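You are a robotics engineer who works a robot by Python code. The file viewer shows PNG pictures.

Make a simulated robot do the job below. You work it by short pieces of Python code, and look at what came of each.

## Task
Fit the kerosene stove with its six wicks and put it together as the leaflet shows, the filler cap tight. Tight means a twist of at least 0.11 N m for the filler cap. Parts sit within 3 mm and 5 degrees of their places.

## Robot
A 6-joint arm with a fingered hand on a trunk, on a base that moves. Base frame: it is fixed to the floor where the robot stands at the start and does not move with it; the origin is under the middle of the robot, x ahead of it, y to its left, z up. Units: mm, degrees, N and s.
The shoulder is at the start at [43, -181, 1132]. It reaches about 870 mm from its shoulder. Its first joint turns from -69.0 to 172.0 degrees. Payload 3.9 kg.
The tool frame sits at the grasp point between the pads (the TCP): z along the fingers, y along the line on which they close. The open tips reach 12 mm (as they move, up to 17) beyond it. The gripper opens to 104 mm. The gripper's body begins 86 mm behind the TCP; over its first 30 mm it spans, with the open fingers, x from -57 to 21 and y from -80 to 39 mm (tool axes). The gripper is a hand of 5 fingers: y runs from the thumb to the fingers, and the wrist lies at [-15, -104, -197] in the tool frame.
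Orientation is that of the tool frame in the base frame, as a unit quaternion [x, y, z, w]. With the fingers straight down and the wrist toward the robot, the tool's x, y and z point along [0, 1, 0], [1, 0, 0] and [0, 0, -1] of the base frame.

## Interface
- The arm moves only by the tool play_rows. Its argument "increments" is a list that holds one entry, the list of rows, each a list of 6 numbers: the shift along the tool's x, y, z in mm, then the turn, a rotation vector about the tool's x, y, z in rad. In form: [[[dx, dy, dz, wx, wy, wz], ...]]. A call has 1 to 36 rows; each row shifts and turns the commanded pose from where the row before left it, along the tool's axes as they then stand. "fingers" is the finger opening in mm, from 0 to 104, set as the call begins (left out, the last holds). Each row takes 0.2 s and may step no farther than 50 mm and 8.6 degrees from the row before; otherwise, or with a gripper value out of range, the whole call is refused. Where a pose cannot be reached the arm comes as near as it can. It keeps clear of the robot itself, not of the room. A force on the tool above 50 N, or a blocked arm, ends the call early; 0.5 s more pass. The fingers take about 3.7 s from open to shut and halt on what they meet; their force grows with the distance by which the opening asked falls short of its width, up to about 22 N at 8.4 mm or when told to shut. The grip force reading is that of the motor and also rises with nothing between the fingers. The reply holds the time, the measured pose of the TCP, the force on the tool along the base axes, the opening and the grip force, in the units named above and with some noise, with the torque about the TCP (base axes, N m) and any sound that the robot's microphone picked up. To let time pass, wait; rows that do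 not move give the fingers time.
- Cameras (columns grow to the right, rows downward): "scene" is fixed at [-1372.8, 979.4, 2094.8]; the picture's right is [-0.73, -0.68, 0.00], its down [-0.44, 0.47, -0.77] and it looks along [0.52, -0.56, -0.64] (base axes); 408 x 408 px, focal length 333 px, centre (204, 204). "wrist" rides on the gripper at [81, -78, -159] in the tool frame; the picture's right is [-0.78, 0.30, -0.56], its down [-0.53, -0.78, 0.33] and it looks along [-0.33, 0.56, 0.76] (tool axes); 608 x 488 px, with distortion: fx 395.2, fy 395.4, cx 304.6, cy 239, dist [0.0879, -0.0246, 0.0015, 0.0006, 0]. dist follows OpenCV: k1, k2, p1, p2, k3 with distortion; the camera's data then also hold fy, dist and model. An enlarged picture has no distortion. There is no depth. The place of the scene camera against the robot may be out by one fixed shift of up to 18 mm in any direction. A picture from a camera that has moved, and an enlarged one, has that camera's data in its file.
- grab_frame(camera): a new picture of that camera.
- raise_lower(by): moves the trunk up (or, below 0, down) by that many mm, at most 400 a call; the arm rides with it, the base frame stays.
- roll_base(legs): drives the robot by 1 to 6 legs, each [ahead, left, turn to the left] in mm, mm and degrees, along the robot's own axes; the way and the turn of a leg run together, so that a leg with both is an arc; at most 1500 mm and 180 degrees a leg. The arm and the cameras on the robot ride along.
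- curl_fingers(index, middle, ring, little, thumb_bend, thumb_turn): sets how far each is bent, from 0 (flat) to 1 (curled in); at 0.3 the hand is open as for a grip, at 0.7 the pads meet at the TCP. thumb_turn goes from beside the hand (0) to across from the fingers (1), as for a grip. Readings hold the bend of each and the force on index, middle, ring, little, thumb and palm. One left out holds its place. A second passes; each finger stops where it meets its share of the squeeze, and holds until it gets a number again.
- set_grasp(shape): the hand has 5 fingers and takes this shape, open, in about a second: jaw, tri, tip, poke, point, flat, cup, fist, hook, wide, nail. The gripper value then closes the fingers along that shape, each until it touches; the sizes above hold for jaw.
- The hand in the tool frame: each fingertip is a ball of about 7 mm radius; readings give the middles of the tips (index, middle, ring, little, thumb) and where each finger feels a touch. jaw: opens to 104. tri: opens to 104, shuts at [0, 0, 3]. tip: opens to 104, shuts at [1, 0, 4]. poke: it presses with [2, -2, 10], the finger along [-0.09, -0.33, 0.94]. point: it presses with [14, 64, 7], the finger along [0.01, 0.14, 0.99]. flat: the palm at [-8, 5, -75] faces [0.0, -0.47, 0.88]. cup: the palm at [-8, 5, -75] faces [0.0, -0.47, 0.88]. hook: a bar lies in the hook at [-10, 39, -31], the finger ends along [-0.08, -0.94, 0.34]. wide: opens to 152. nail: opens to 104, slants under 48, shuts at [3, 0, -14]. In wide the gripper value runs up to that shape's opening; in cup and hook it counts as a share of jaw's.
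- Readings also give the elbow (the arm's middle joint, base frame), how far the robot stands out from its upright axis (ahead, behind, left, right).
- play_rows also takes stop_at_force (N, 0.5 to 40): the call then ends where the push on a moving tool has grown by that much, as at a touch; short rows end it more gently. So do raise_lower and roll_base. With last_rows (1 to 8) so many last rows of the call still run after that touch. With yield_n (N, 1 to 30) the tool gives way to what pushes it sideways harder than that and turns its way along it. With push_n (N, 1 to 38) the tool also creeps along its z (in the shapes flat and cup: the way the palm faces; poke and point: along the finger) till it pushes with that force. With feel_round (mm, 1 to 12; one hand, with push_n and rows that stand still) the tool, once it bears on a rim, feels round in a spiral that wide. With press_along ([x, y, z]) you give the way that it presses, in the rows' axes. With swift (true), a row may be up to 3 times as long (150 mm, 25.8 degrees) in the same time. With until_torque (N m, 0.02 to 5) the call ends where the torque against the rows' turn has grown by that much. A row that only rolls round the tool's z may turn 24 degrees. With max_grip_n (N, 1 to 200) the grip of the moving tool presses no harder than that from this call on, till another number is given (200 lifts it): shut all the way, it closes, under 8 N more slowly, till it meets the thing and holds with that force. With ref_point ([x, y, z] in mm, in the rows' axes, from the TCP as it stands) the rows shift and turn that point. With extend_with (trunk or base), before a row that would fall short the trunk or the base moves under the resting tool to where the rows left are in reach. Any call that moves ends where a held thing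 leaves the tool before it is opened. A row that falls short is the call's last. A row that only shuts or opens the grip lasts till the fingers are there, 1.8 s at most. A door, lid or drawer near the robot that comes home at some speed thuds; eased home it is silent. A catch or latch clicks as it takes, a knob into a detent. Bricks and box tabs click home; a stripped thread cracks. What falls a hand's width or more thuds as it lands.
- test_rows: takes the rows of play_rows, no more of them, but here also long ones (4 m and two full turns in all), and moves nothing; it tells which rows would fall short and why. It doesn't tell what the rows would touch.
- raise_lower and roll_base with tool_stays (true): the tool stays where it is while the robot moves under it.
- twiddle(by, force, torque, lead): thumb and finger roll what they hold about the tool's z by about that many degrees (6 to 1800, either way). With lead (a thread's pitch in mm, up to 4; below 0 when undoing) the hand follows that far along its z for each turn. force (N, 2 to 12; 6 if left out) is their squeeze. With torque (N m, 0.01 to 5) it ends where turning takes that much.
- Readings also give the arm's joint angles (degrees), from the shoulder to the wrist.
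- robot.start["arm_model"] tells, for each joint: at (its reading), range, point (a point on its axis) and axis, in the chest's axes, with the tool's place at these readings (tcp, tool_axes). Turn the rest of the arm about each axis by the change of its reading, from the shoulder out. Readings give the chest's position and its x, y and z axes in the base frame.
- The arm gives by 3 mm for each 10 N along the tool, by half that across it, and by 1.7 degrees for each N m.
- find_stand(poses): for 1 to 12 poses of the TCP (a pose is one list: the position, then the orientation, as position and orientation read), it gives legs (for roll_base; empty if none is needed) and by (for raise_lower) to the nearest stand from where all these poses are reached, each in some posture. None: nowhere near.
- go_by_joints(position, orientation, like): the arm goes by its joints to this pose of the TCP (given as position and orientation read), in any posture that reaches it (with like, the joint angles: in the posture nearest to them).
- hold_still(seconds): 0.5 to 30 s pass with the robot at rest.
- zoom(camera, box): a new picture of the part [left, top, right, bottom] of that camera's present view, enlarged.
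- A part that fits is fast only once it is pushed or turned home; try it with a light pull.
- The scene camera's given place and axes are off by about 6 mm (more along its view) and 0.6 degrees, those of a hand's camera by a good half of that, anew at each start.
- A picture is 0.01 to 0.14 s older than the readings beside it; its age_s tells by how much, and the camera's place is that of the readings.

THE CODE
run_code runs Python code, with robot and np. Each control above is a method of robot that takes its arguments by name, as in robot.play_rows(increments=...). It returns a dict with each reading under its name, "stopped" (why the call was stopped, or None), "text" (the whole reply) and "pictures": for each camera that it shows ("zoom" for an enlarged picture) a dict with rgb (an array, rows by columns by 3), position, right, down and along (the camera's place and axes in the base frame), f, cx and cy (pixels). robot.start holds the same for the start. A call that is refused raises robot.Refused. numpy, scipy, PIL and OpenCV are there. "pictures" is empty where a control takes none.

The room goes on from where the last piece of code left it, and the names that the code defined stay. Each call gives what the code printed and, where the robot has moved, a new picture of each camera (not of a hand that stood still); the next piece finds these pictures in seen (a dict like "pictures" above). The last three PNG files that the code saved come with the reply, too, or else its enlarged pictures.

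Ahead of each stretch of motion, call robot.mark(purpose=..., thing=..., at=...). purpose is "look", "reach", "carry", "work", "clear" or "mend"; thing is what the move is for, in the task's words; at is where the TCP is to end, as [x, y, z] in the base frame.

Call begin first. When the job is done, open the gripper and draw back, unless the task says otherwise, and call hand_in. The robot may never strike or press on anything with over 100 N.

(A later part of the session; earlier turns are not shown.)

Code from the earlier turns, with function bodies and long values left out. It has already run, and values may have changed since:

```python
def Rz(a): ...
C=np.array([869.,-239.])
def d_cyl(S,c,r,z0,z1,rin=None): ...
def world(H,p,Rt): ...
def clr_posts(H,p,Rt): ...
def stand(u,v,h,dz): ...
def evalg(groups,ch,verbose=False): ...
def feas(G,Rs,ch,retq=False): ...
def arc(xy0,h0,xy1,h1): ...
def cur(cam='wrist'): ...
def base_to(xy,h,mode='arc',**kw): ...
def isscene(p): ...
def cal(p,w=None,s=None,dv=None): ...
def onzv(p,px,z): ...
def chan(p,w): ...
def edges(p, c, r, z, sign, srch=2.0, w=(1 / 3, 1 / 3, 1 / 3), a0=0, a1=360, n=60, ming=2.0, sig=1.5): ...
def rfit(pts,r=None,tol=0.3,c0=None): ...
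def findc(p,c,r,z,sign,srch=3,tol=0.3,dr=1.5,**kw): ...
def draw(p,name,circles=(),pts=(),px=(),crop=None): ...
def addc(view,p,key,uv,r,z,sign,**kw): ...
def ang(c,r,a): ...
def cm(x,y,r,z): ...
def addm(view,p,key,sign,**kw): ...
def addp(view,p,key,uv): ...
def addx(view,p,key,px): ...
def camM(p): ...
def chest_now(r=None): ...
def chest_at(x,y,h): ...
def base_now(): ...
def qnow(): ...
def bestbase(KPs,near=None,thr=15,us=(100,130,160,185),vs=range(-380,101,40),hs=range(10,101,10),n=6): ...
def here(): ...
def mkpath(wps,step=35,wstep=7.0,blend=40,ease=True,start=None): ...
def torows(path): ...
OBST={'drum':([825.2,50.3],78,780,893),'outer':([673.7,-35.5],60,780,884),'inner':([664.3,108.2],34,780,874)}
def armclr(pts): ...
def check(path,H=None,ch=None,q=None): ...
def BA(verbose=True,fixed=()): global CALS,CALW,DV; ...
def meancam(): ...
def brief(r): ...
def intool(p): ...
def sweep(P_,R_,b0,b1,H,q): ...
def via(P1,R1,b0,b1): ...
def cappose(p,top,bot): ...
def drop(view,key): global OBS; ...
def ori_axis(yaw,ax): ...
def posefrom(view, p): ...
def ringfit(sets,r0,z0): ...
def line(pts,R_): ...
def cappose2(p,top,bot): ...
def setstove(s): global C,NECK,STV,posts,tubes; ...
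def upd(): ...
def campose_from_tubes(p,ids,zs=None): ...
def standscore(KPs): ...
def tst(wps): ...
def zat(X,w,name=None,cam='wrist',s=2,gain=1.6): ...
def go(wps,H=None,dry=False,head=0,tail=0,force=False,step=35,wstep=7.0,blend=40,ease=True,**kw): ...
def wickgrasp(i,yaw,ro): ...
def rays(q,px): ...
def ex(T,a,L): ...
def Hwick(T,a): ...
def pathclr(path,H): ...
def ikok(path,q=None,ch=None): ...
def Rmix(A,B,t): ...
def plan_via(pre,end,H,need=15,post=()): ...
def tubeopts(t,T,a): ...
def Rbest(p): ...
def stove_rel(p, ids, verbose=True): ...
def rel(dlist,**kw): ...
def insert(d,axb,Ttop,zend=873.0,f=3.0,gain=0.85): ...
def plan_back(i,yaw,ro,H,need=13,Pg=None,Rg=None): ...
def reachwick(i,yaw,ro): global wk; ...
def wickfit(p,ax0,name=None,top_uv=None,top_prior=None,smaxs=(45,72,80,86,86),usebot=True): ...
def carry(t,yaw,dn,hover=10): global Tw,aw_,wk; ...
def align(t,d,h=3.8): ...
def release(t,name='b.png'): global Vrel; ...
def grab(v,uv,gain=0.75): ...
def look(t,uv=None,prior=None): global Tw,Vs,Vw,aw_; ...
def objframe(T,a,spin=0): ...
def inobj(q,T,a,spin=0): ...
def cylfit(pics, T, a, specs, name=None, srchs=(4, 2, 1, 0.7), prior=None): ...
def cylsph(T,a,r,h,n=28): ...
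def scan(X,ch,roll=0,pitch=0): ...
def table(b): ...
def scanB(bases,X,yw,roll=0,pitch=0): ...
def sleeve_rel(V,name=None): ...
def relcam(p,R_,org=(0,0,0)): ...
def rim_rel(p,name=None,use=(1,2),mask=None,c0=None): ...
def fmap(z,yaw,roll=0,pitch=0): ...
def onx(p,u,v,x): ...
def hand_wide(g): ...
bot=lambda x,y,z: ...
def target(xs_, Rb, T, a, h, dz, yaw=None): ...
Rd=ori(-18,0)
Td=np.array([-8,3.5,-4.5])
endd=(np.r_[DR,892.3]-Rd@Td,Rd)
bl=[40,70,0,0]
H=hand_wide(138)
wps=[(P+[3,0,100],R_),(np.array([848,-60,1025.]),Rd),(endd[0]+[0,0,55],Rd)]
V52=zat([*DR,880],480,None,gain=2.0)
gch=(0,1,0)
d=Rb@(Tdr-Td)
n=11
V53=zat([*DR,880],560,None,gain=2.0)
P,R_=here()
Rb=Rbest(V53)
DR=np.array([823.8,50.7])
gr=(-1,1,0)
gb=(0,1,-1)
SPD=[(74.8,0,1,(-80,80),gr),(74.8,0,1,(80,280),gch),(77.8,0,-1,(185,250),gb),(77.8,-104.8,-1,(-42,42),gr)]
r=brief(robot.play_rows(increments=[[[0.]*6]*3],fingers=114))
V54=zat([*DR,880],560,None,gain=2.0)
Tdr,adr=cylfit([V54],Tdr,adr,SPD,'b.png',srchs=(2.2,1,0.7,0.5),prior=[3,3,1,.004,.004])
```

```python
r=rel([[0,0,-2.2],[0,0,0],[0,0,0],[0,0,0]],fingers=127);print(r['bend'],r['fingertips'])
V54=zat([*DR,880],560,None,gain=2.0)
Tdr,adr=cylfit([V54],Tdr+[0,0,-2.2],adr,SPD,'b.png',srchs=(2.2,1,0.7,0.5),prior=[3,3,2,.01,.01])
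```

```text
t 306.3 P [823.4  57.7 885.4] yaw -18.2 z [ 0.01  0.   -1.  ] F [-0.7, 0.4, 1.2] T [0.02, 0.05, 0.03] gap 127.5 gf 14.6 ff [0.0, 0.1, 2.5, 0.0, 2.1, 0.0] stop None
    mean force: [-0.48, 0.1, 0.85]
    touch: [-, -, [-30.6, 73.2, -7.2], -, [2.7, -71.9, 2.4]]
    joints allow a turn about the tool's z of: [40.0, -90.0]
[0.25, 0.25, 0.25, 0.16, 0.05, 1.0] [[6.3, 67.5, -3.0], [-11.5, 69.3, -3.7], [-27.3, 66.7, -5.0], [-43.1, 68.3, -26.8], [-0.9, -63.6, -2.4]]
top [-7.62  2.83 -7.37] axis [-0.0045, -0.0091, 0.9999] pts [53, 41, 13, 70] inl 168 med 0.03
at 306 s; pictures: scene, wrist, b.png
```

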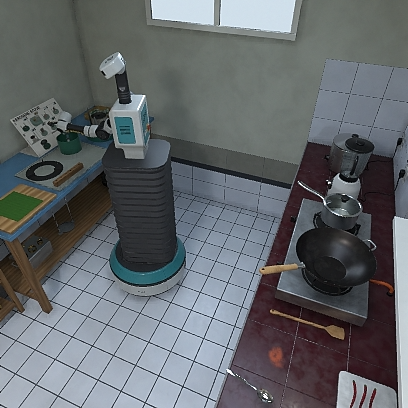

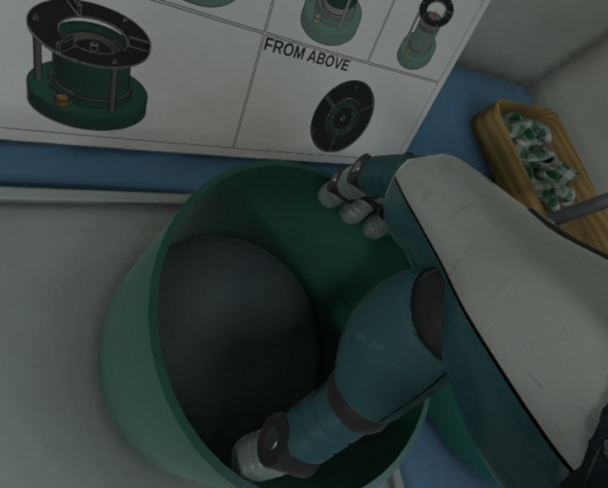

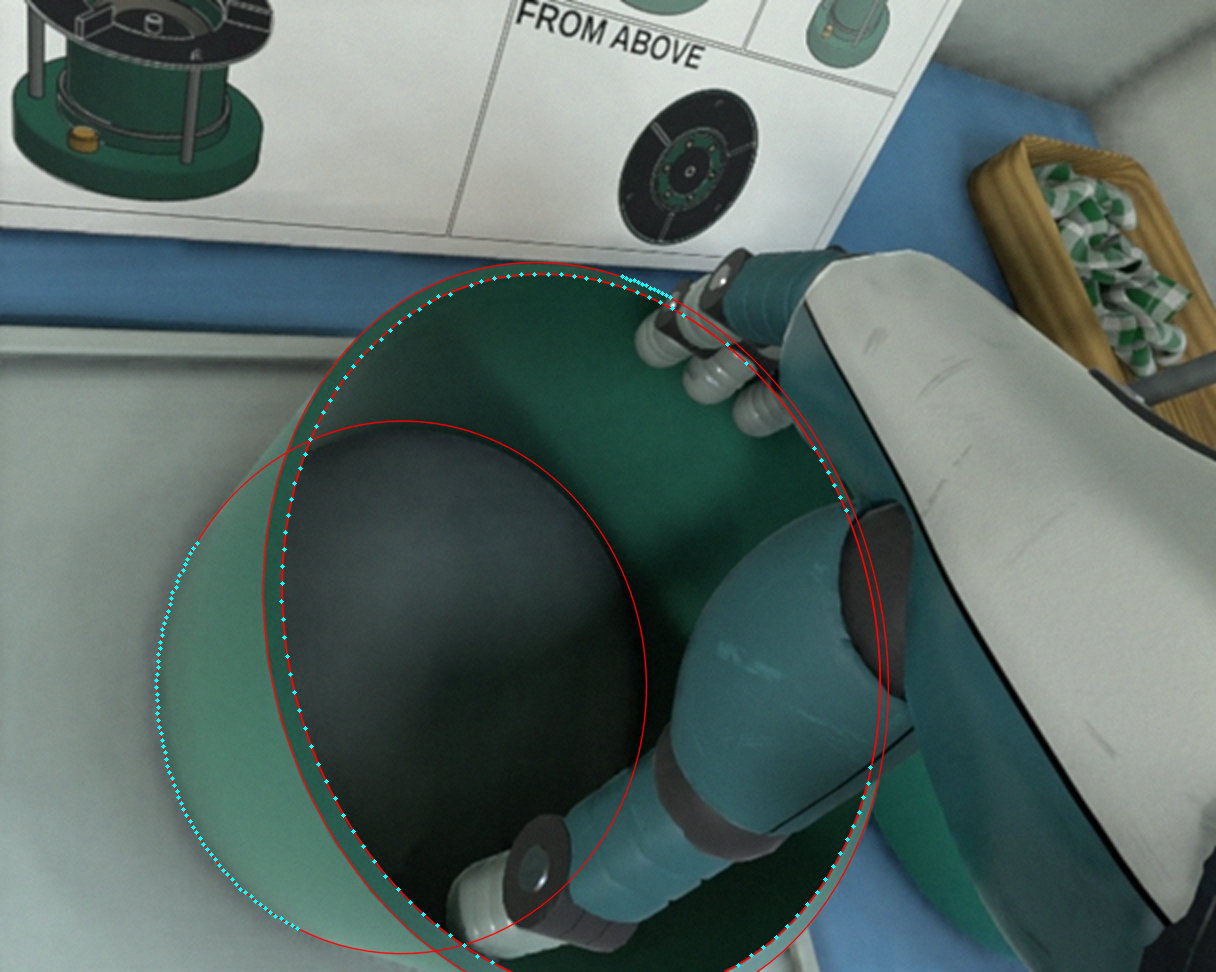

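```python
P,R_=here()
r=rel([R_@[0,-1,1.5],R_@[0,-1,1.5],[0,0,0],[0,0,0],[0,0,0]],fingers=139);print(r['bend'],r['fingertips'])
V54=zat([*DR,880],560,None,gain=2.0)
Tdr,adr=cylfit([V54],Tdr+[0,2,-3],adr,SPD,'b.png',srchs=(2.2,1,0.7,0.5),prior=[3,3,2,.02,.02])
```

```text
t 307.8 P [821.5  58.9 883.6] yaw -18.2 z [ 0.02 -0.   -1.  ] F [0.2, 0.8, 2.4] T [-0.19, -0.25, 0.01] gap 134.4 gf 2.6 ff [0.4, 1.7, 6.2, 0.0, 7.3, 0.0] stop None
    mean force: [0.36, -0.33, 2.32]
    touch: [[9.6, 79.0, -9.0], [-11.3, 81.1, -9.9], [-30.6, 78.9, -8.7], -, [2.4, -68.4, -3.7]]
    joints allow a turn about the tool's z of: [30.0, -90.0]
[0.23, 0.22, 0.22, 0.09, 0.09, 1.0] [[6.2, 72.0, -6.8], [-11.6, 73.5, -6.2], [-24.7, 71.6, -9.7], [-43.8, 70.5, -31.3], [-2.0, -60.3, -0.1]]
top [-7.94  6.23 -9.67] axis [-0.0017, -0.0194, 0.9998] pts [56, 37, 16, 70] inl 175 med 0.01
at 308 s; pictures: scene, wrist, b.png
```

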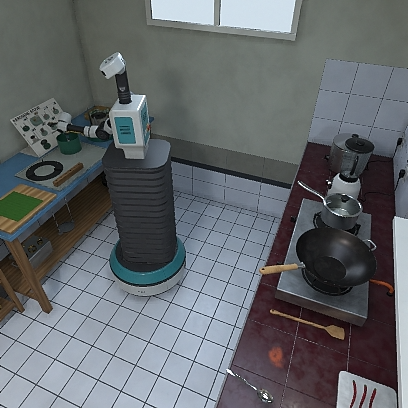

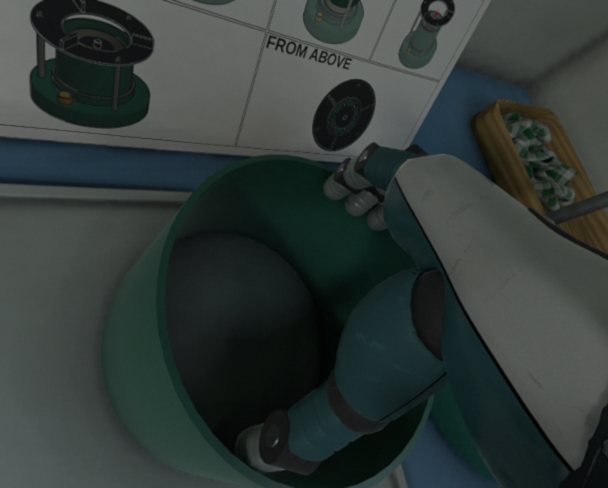

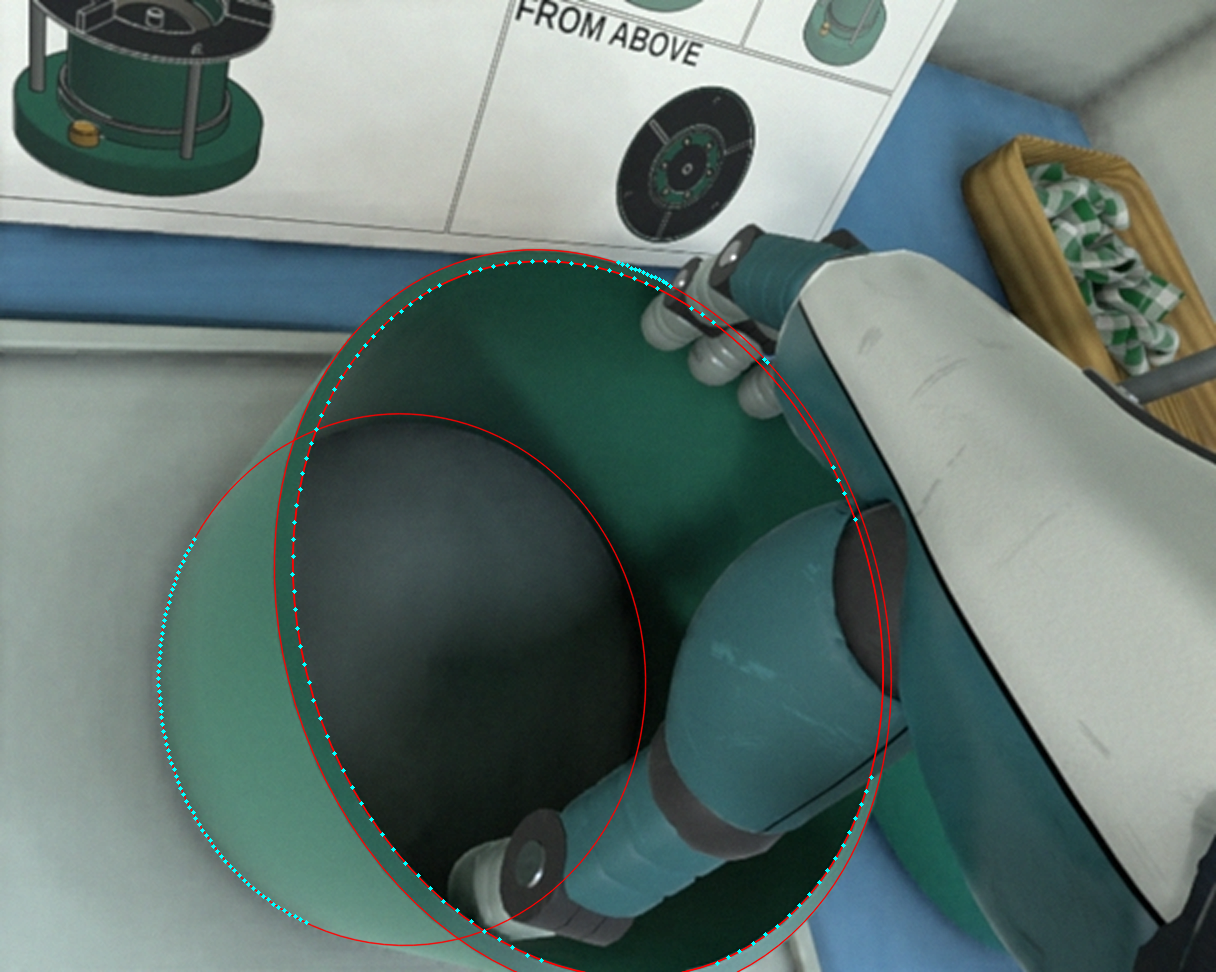

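```python
P,R_=here();Rb=Rbest(V54)
top=P+Rb@Tdr;print(top,Rb@adr)
Rn=ori_axis(-18.2,[-0.068,0.058,1]);Tn=np.array([-10.5,4.8,-11.5])
Pn=np.r_[top[:2],892.8]-Rn@Tn;print(Pn-P)
rows=torows([(P,R_),(P,R_),(P+(Pn-P)*.5,Rmix(R_,Rn,.5)),(Pn,Rn),(Pn,Rn)])
r=brief(robot.play_rows(increments=[rows],fingers=112));print(r['bend'],r['fingertips'])
V55=zat([*DR,880],560,None,gain=2.0);P,R_=here();Rb=Rbest(V55)
Tdr,adr=cylfit([V55],Rb.T@(np.r_[top[:2],892.8]-P),Rb.T@[0,0,-1.],SPD,'a.png',srchs=(2.2,1,0.7,0.5),prior=[3,3,1,.004,.004])
print(P+Rb@Tdr)
```

```text
[824.77  49.42 893.34] [-0.  0. -1.]
[ 1.65  2.91 -1.27]
t 308.6 P [820.8  59.2 882. ] yaw -18.2 z [ 0.  0. -1.] F [-0.1, 0.3, -0.6] T [-0.04, 0.01, 0.01] gap 111.7 gf 0.0 ff [0.1, 0.1, 0.1, 0.1, 0.2, 0.0] stop stopped in row 1: the held thing left the tool; the commanded pose is now the measured one
    joints allow a turn about the tool's z of: [40.0, -90.0]
    stopped in row 1: the held thing left the tool; the commanded pose is now the measured one
[0.31, 0.29, 0.28, 0.29, 0.35, 0.99] [[6.7, 59.3, 2.5], [-10.7, 61.6, 2.8], [-27.2, 63.6, -2.3], [-42.3, 57.7, -19.8], [-1.0, -55.3, 2.1]]
top [ -7.33   5.33 -10.77] axis [-0.0039, -0.004, 1.0] pts [55, 35, 19, 70] inl 177 med 0.01
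[823.52  50.53 892.75]
at 309 s; pictures: scene, wrist, a.png
```

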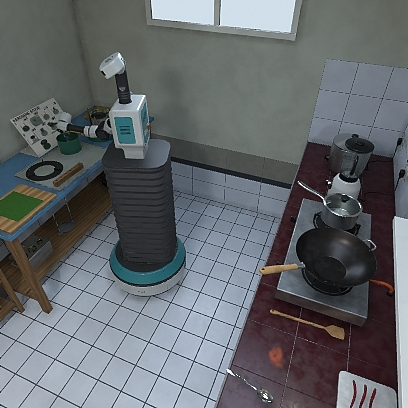

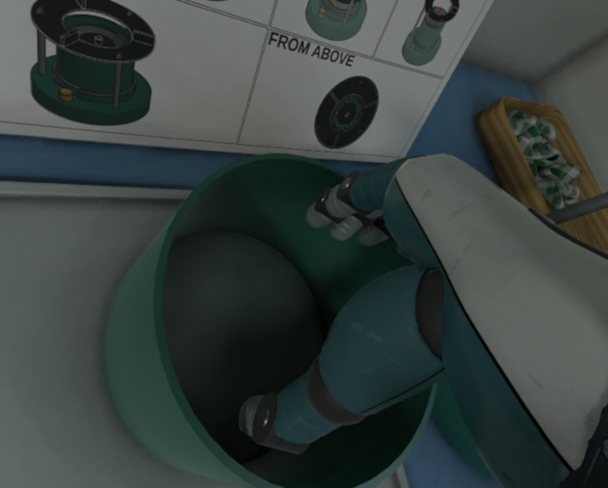

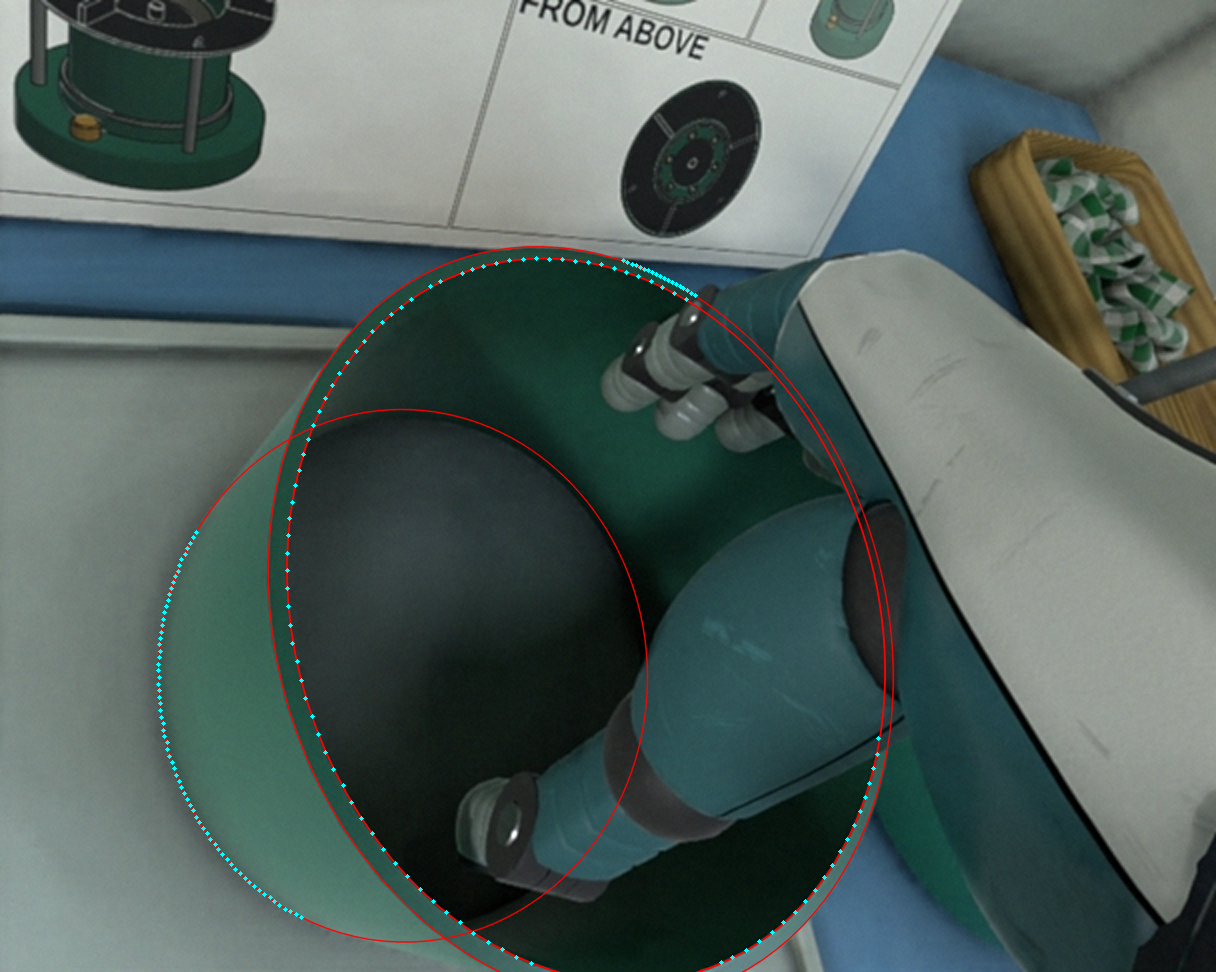

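```python
P,R_=here();top=P+Rb@Tdr
Rn=ori_axis(-18.2,[-0.09,0.058,1]);Tn=np.array([-10.0,4.3,-10.3])
Pn=top-Rn@Tn;print(Pn-P)
rows=torows([(P,R_),(P+(Pn-P)*.5,Rmix(R_,Rn,.5)),(Pn,Rn),(Pn,Rn)])
r=brief(robot.play_rows(increments=[rows],fingers=112))
V55=zat([*DR,880],560,None,gain=2.0);P,R_=here();Rb=Rbest(V55)
SPD=[(74.8,0,1,(-80,80),gr),(74.8,0,1,(80,280),gch),(77.8,0,-1,(185,250),gb),(77.8,-104.8,-1,(-32,32),gr)]
Tdr,adr=cylfit([V55],Rb.T@(top-P),Rb.T@[0,0,-1.],SPD,'a.png',srchs=(2.2,1,0.7,0.5),prior=[3,3,1,.004,.004])
e=Tdr-Tn;print(e)
assert np.abs(e).max()<3.5
r=rel([Rb@e*0.8 if np.linalg.norm(e)>1 else [0,0,0],[0,0,0],[0,0,0],[0,0,0]],fingers=140);print(r['bend'],r['fingertips'])
V56=zat([*DR,880],560,None,gain=2.0)
Tdr,adr=cylfit([V56],Tn+[0,1.5,0],adr,SPD,'b.png',srchs=(2.2,1,0.7,0.5),prior=[3,3,2,.02,.02])
print('depths',(np.array(r['fingertips'])-Tdr)@adr,'axis',(Rbest(V56)@adr).round(3).tolist())
```

```text
[1.53 3.18 1.65]
t 309.6 P [825.4  62.  884.5] yaw -18.2 z [-0.02  0.1  -0.99] F [0.8, -0.2, -0.2] T [0.02, 0.03, -0.03] gap 111.0 gf 0.1 ff [0.0, 0.2, 0.1, 0.0, 0.9, 0.0] stop None
    touch: [-, -, -, -, [2.8, -71.1, 6.1]]
    joints allow a turn about the tool's z of: [40.0, -90.0]
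top [-9.82  2.2  -9.78] axis [-0.0894, 0.0529, 0.9946] pts [53, 40, 16, 70] inl 177 med 0.01
[ 0.18 -2.1   0.52]
t 310.9 P [821.5  64.5 883. ] yaw -18.0 z [-0.02  0.1  -1.  ] F [0.0, 0.4, 0.4] T [-0.05, -0.1, 0.05] gap 137.5 gf 4.3 ff [0.1, 4.1, 4.0, 0.0, 7.5, 0.0] stop None
    mean force: [-0.02, -0.07, 0.98]
    touch: [-, [-11.0, 80.9, -15.2], [-30.2, 78.1, -9.5], -, [1.8, -68.6, 3.9]]
    joints allow a turn about the tool's z of: [40.0, -90.0]
[0.23, 0.24, 0.22, 0.06, 0.11, 1.0] [[5.9, 70.5, -7.0], [-10.9, 70.0, -5.4], [-25.8, 70.6, -8.9], [-44.3, 72.6, -33.4], [-1.2, -59.0, 0.0]]
top [ -9.8    5.87 -11.  ] axis [-0.0899, 0.0401, 0.9951] pts [56, 42, 13, 70] inl 179 med 0.00
depths [  5.16   8.24   6.12 -16.51   7.57] axis [-0.008, 0.001, -1.0]
at 311 s; pictures: scene, wrist, a.png, b.png
```

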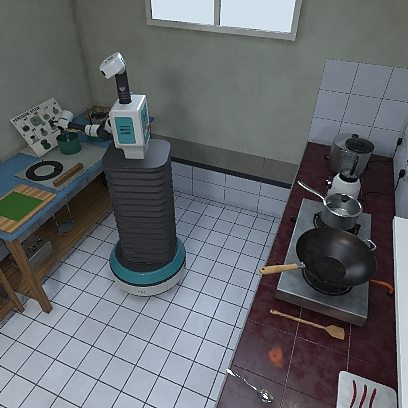

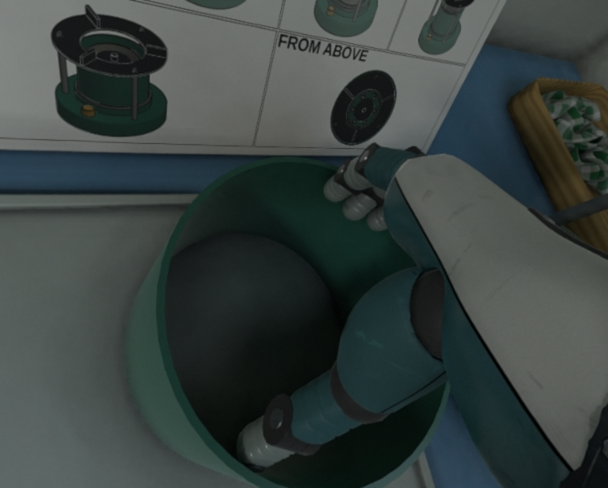

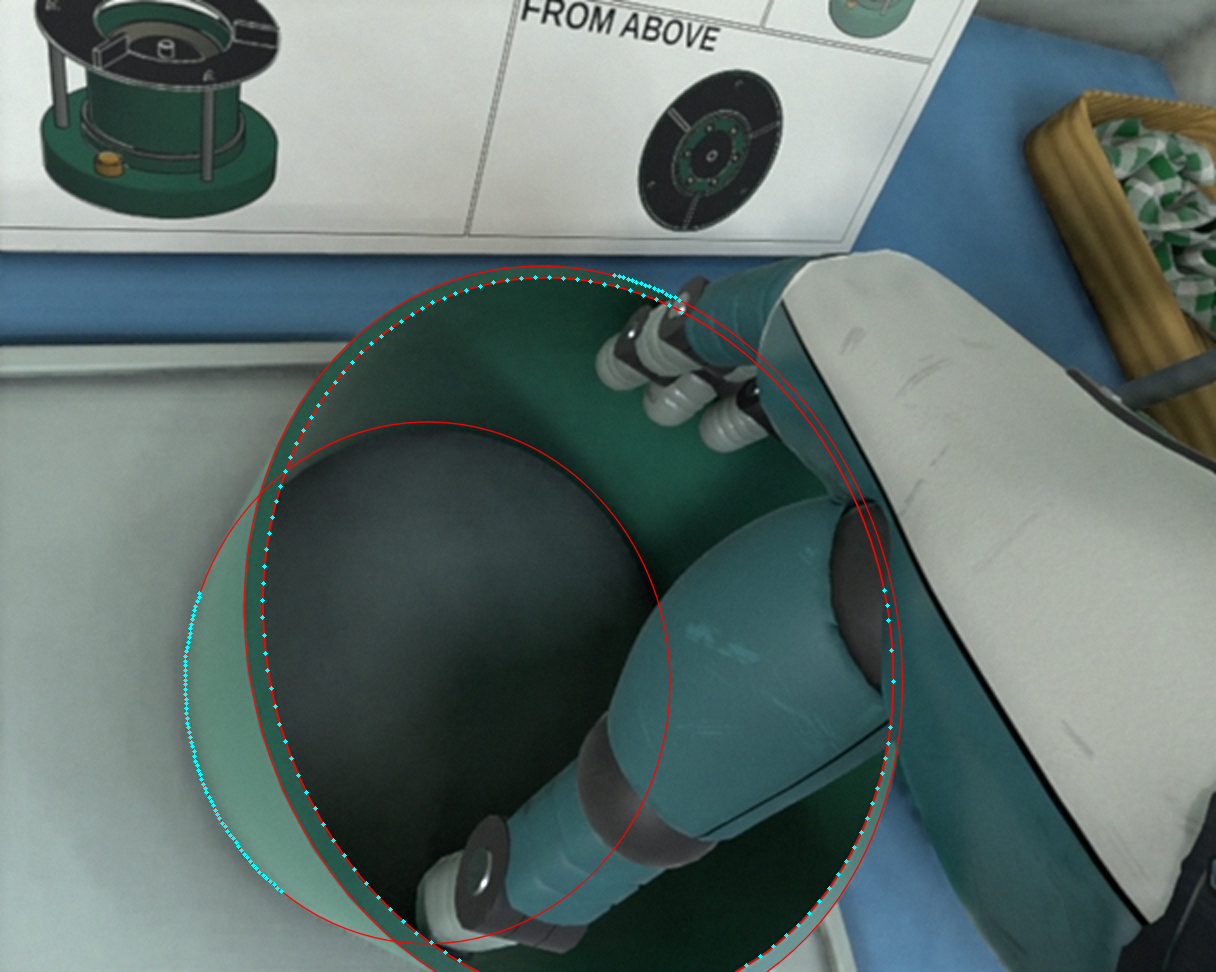

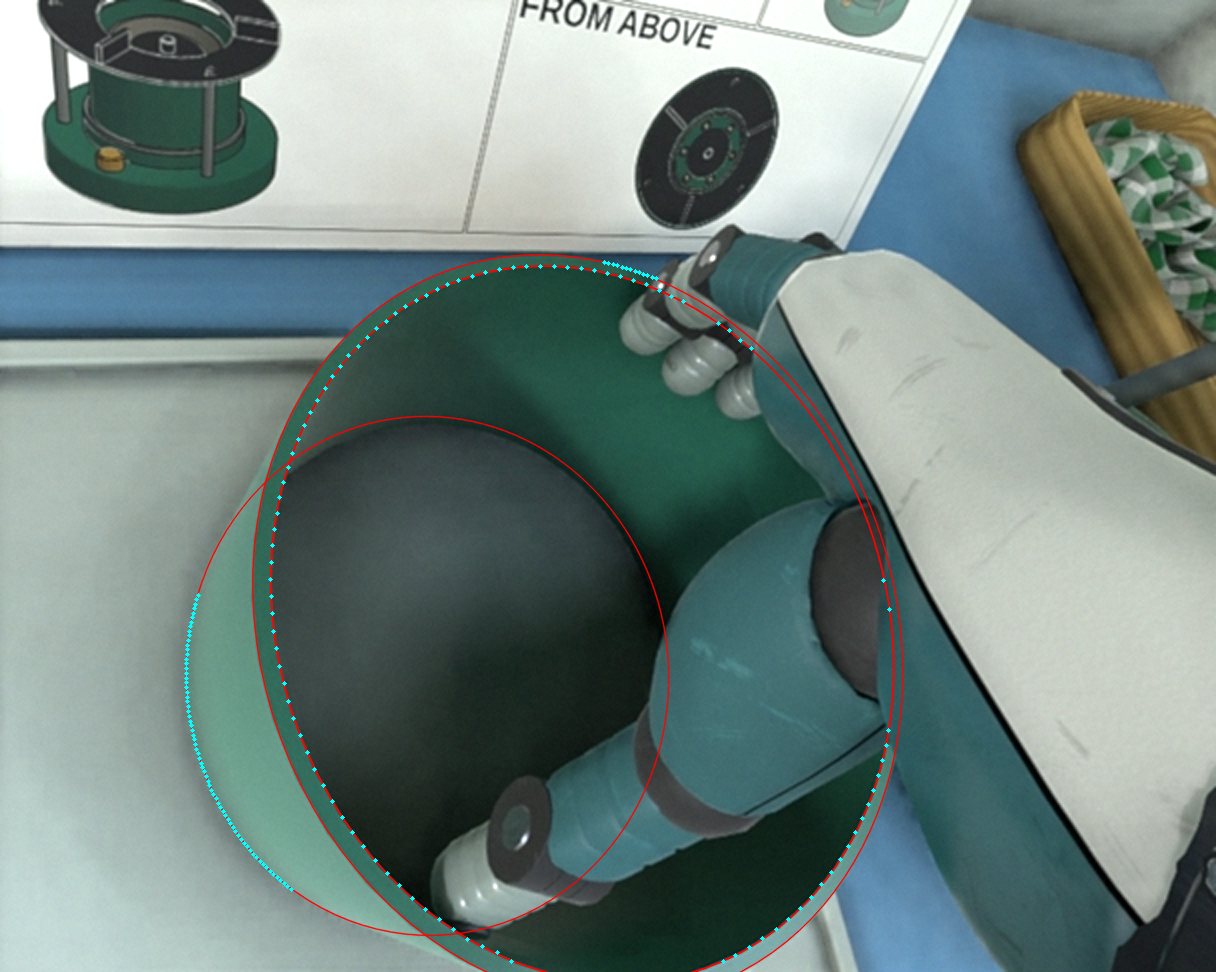

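```python
robot.mark(purpose='carry',thing='drum',at=[856.0,-233.0,944.0])
r=rel([[0,0,2],[0,0,4],[0,0,5],[0,0,3],[0,0,1],[0,0,0],[0,0,0],[0,0,0]]);print(r['bend'],r['fingertips'])
V57=zat([*DR,895],560,None,gain=2.0)
Tdr2,adr2=cylfit([V57],Tdr,adr,SPD,'b.png',srchs=(2.2,1,0.7,0.5),prior=[3,3,3,.03,.03])
print('depths',(np.array(r['fingertips'])-Tdr2)@adr2,'axis',(Rbest(V57)@adr2).round(3).tolist())
S8=zat([*DR,870],45,'c.png',cam='scene')
```

```text
t 312.7 P [823.   63.3 898.4] yaw -18.1 z [-0.02  0.1  -0.99] F [0.0, 0.1, -1.6] T [0.04, -0.03, -0.04] gap 135.6 gf 0.3 ff [3.1, 3.9, 4.9, 0.0, 12.1, 0.0] stop None
    mean force: [0.12, 0.3, -2.17]
    touch: [[9.9, 78.5, -8.9], [-11.4, 80.1, -11.8], [-30.2, 78.6, -9.4], -, [2.9, -67.9, 3.7]]
    joints allow a turn about the tool's z of: [40.0, -90.0]
[0.23, 0.23, 0.23, 0.06, 0.14, 1.0] [[5.1, 71.5, -5.4], [-10.6, 71.2, -5.8], [-26.6, 71.3, -7.9], [-44.3, 72.6, -33.4], [-2.0, -59.6, -1.5]]
top [-8.91  5.72 -9.4 ] axis [-0.0997, 0.0261, 0.9947] pts [57, 39, 16, 70] inl 178 med 0.01
depths [  4.3    5.46   4.96 -18.6    5.46] axis [-0.03, -0.001, -1.0]
at 313 s; pictures: scene, wrist, b.png, c.png
```

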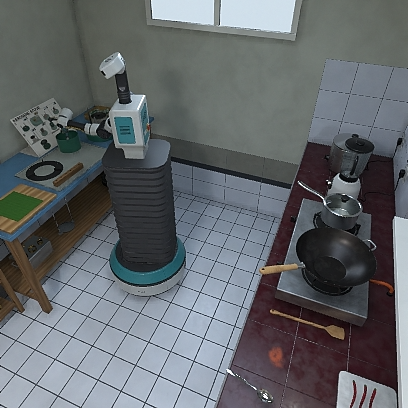

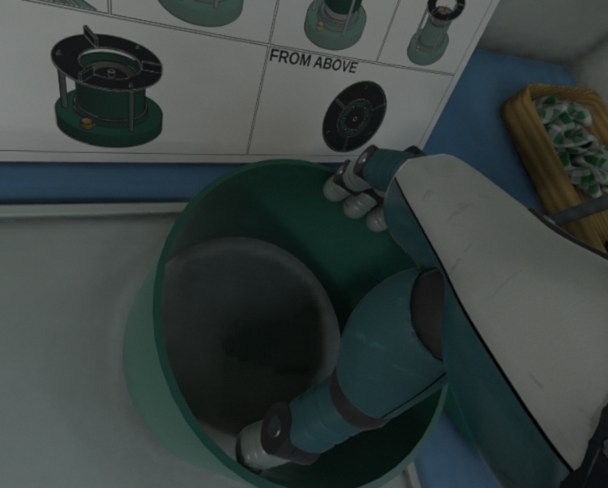

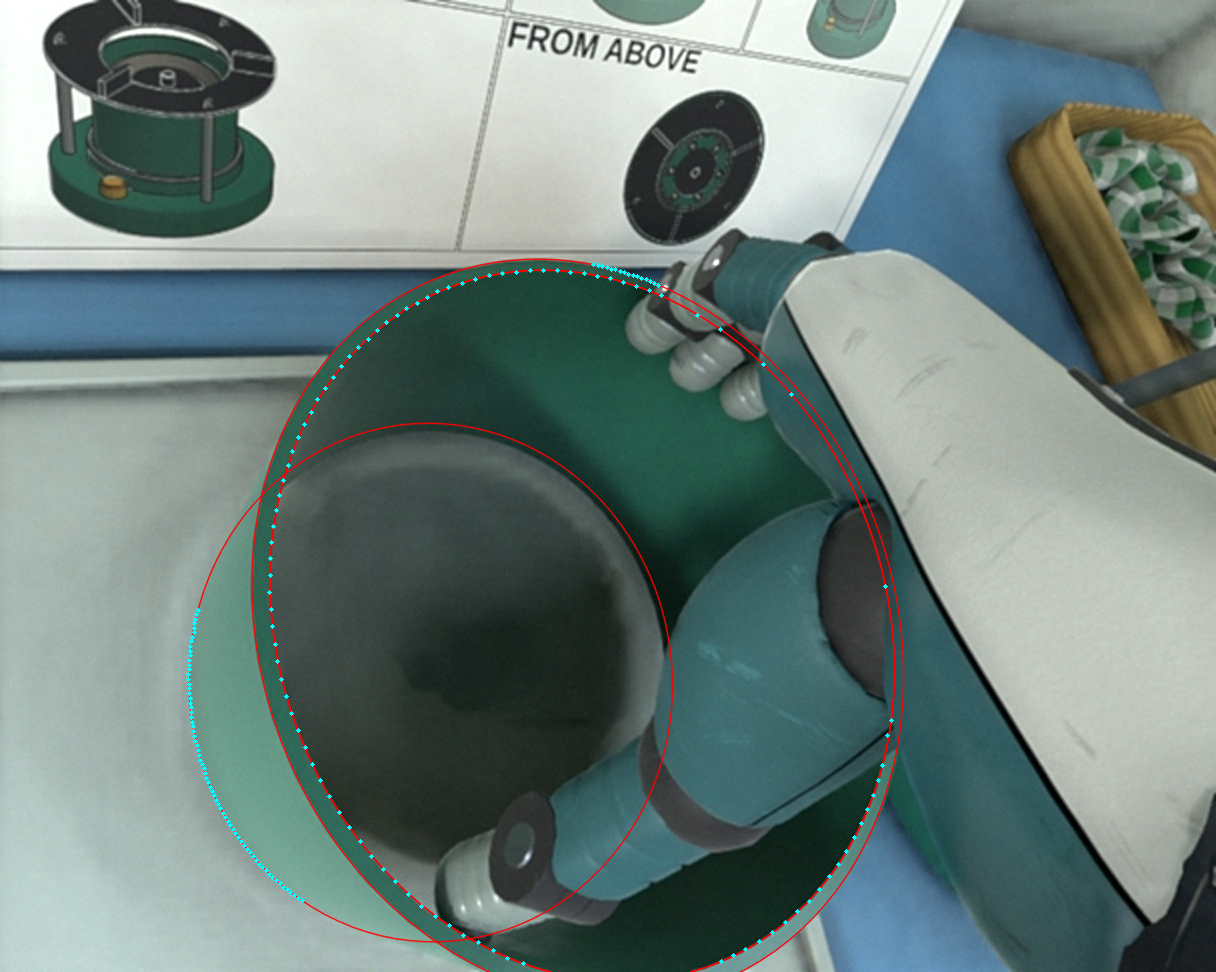

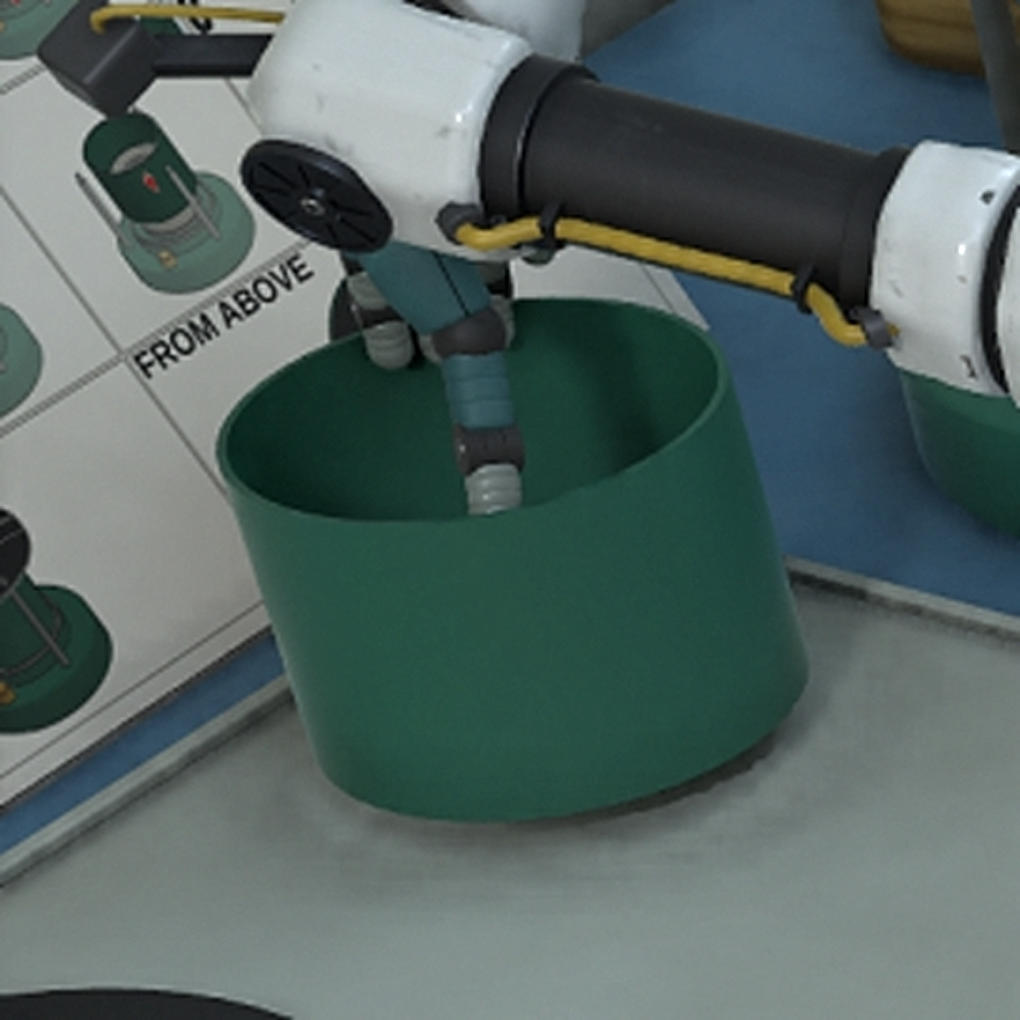

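```python
Tdr,adr=Tdr2,adr2
r=rel([[0,0,2],[0,0,4],[0,0,5],[0,0,5],[0,0,3],[0,0,1],[0,0,0]]);print(r['bend'],r['fingertips'])
V57=zat([*DR,915],560,None,gain=2.0)
Tdr2,adr2=cylfit([V57],Tdr,adr,SPD,'b.png',srchs=(1.5,1,0.7,0.5),prior=[3,3,3,.03,.03])
print('depths',(np.array(r['fingertips'])-Tdr2)@adr2,'axis',(Rbest(V57)@adr2).round(3).tolist())
```

```text
t 314.2 P [822.5  63.3 917.8] yaw -18.1 z [-0.02  0.1  -0.99] F [0.0, -0.3, -2.3] T [0.0, 0.05, 0.01] gap 135.6 gf 0.2 ff [3.1, 3.8, 4.9, 0.0, 12.1, 0.0] stop None
    touch: [[9.9, 77.2, -8.9], [-11.3, 80.3, -11.9], [-29.7, 78.4, -10.0], -, [2.9, -68.1, 3.9]]
    joints allow a turn about the tool's z of: [40.0, -90.0]
[0.23, 0.23, 0.23, 0.06, 0.14, 1.0] [[5.1, 71.5, -5.4], [-10.6, 71.2, -5.8], [-26.6, 71.3, -7.9], [-44.3, 72.6, -33.4], [-2.0, -59.6, -1.5]]
top [-8.89  5.66 -9.28] axis [-0.1009, 0.0259, 0.9946] pts [57, 40, 11, 70] inl 175 med 0.01
depths [  4.15   5.33   4.86 -18.68   5.35] axis [-0.031, -0.002, -1.0]
at 314 s; pictures: scene, wrist, b.png
```

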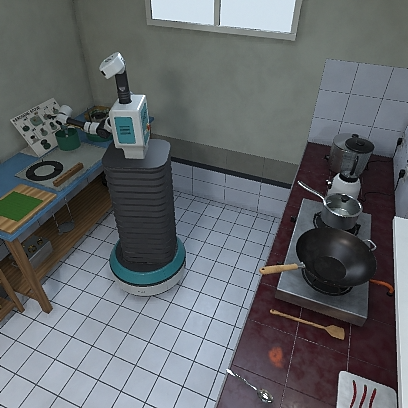

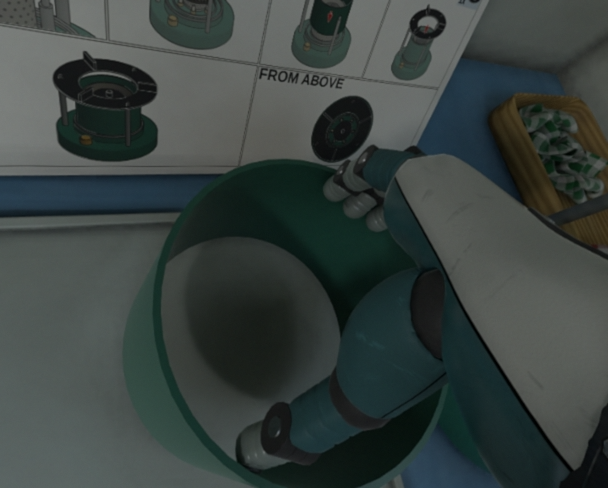

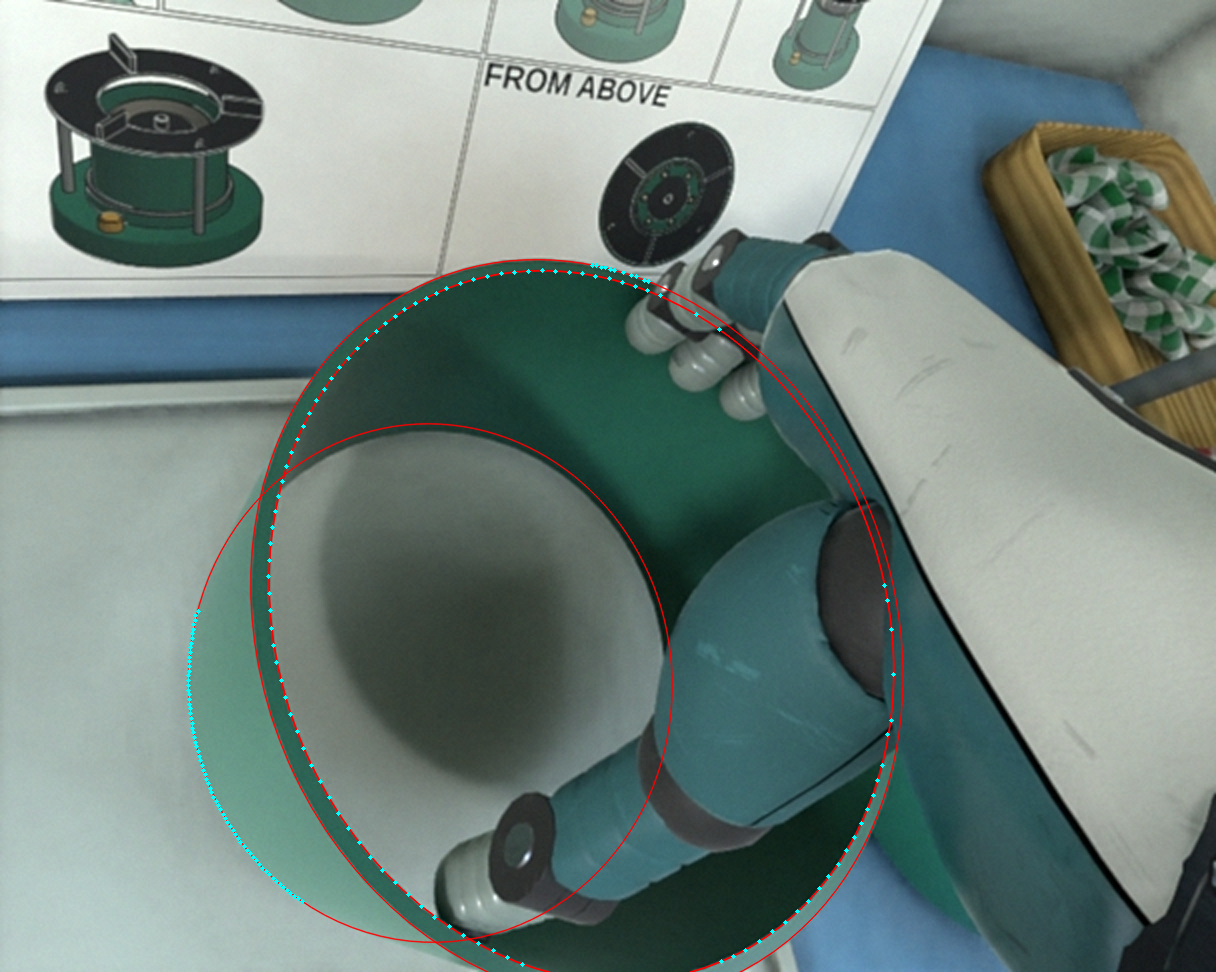

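```python
Tdr,adr=Tdr2,adr2
P,R_=here();OBST.pop('drum',None)
H=np.vstack([hand_wide(122),cylsph(Tdr,adr,77.8,104.8,n=60)])
Re=ori_axis(-24,adr);bot=lambda x,y,z:np.array([x,y,z],float)-Re@(Tdr+104.8*adr)
wps=[(bot(832,30,930),Rmix(R_,Re,.6)),(bot(858,-60,1015),Re),(bot(859,-246,1015),Re),(bot(858.6,-246.3,955),Re)]
bl=[60,50,28,0,0]
path=mkpath(wps,step=24,blend=bl);pc=pathclr(path,H);print(pc.round(),ikok(path))
assert pc[:-2].min()>15 and ikok(path)>5
r=go(wps,H=H,step=24,blend=bl,tail=1);print(r['fingertips'])
V58=zat([*C,960],560,None,gain=2.0)
SPD2=[(74.8,0,1,(-80,80),gch),(74.8,0,1,(80,280),gch),(77.8,0,-1,(185,280),gb),(77.8,-104.8,0,(-32,32),gch),(74.8,-104.8,0,(150,260),gch)]
Tdr2,adr2=cylfit([V58],Tdr,adr,SPD2,'a.png',srchs=(1.2,0.7,0.5),prior=[2,2,2,.02,.02])
xs_,Rb,Pb=rim_rel(V58,'b.png',use=(2,))
print('d',xs_[:3]-Rb@(Tdr2+104.8*adr2),'axis',(Rb@adr2).round(3).tolist())
```

```text
[139. 138. 135. 131. 126. 119. 109.  98.  85.  71.  58.  46.  36.  29.  28.  28.  28.  28.  28.  24.  20.  20.  18.] 10.9071766838233
rows 22 margin 19 sing 44 err 0.3 arm (206, 'p0') hand (17.7, 'outer') q [ 24.  63.  75.  34. -78.  51.]
t 319.8 P [ 857.2 -234.8 1053.1] yaw -23.9 z [ 0.01  0.1  -0.99] F [0.5, 0.2, -2.3] T [0.04, -0.04, 0.02] gap 135.4 gf 0.6 ff [3.0, 3.2, 5.1, 0.1, 11.4, 0.0] stop None
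    touch: [[9.5, 77.3, -8.2], [-10.9, 81.3, -10.8], [-30.1, 77.7, -10.3], -, [3.7, -68.9, 4.3]]
    joints allow a turn about the tool's z of: [60.0, -70.0]
[[4.5, 72.0, -5.4], [-9.5, 72.9, -5.7], [-26.6, 71.3, -7.9], [-44.3, 72.6, -33.4], [-2.2, -61.3, -1.1]]
top [-8.79  5.49 -9.07] axis [-0.1065, 0.0154, 0.9942] pts [52, 41, 8, 70, 65] inl 233 med 0.05
rims: stove [ 858.13 -246.27  859.59] pts 121 inl 117
d [  2.61  -0.05 -97.02] axis [-0.019, -0.003, -1.0]
at 320 s; pictures: scene, wrist, a.png, b.png
```

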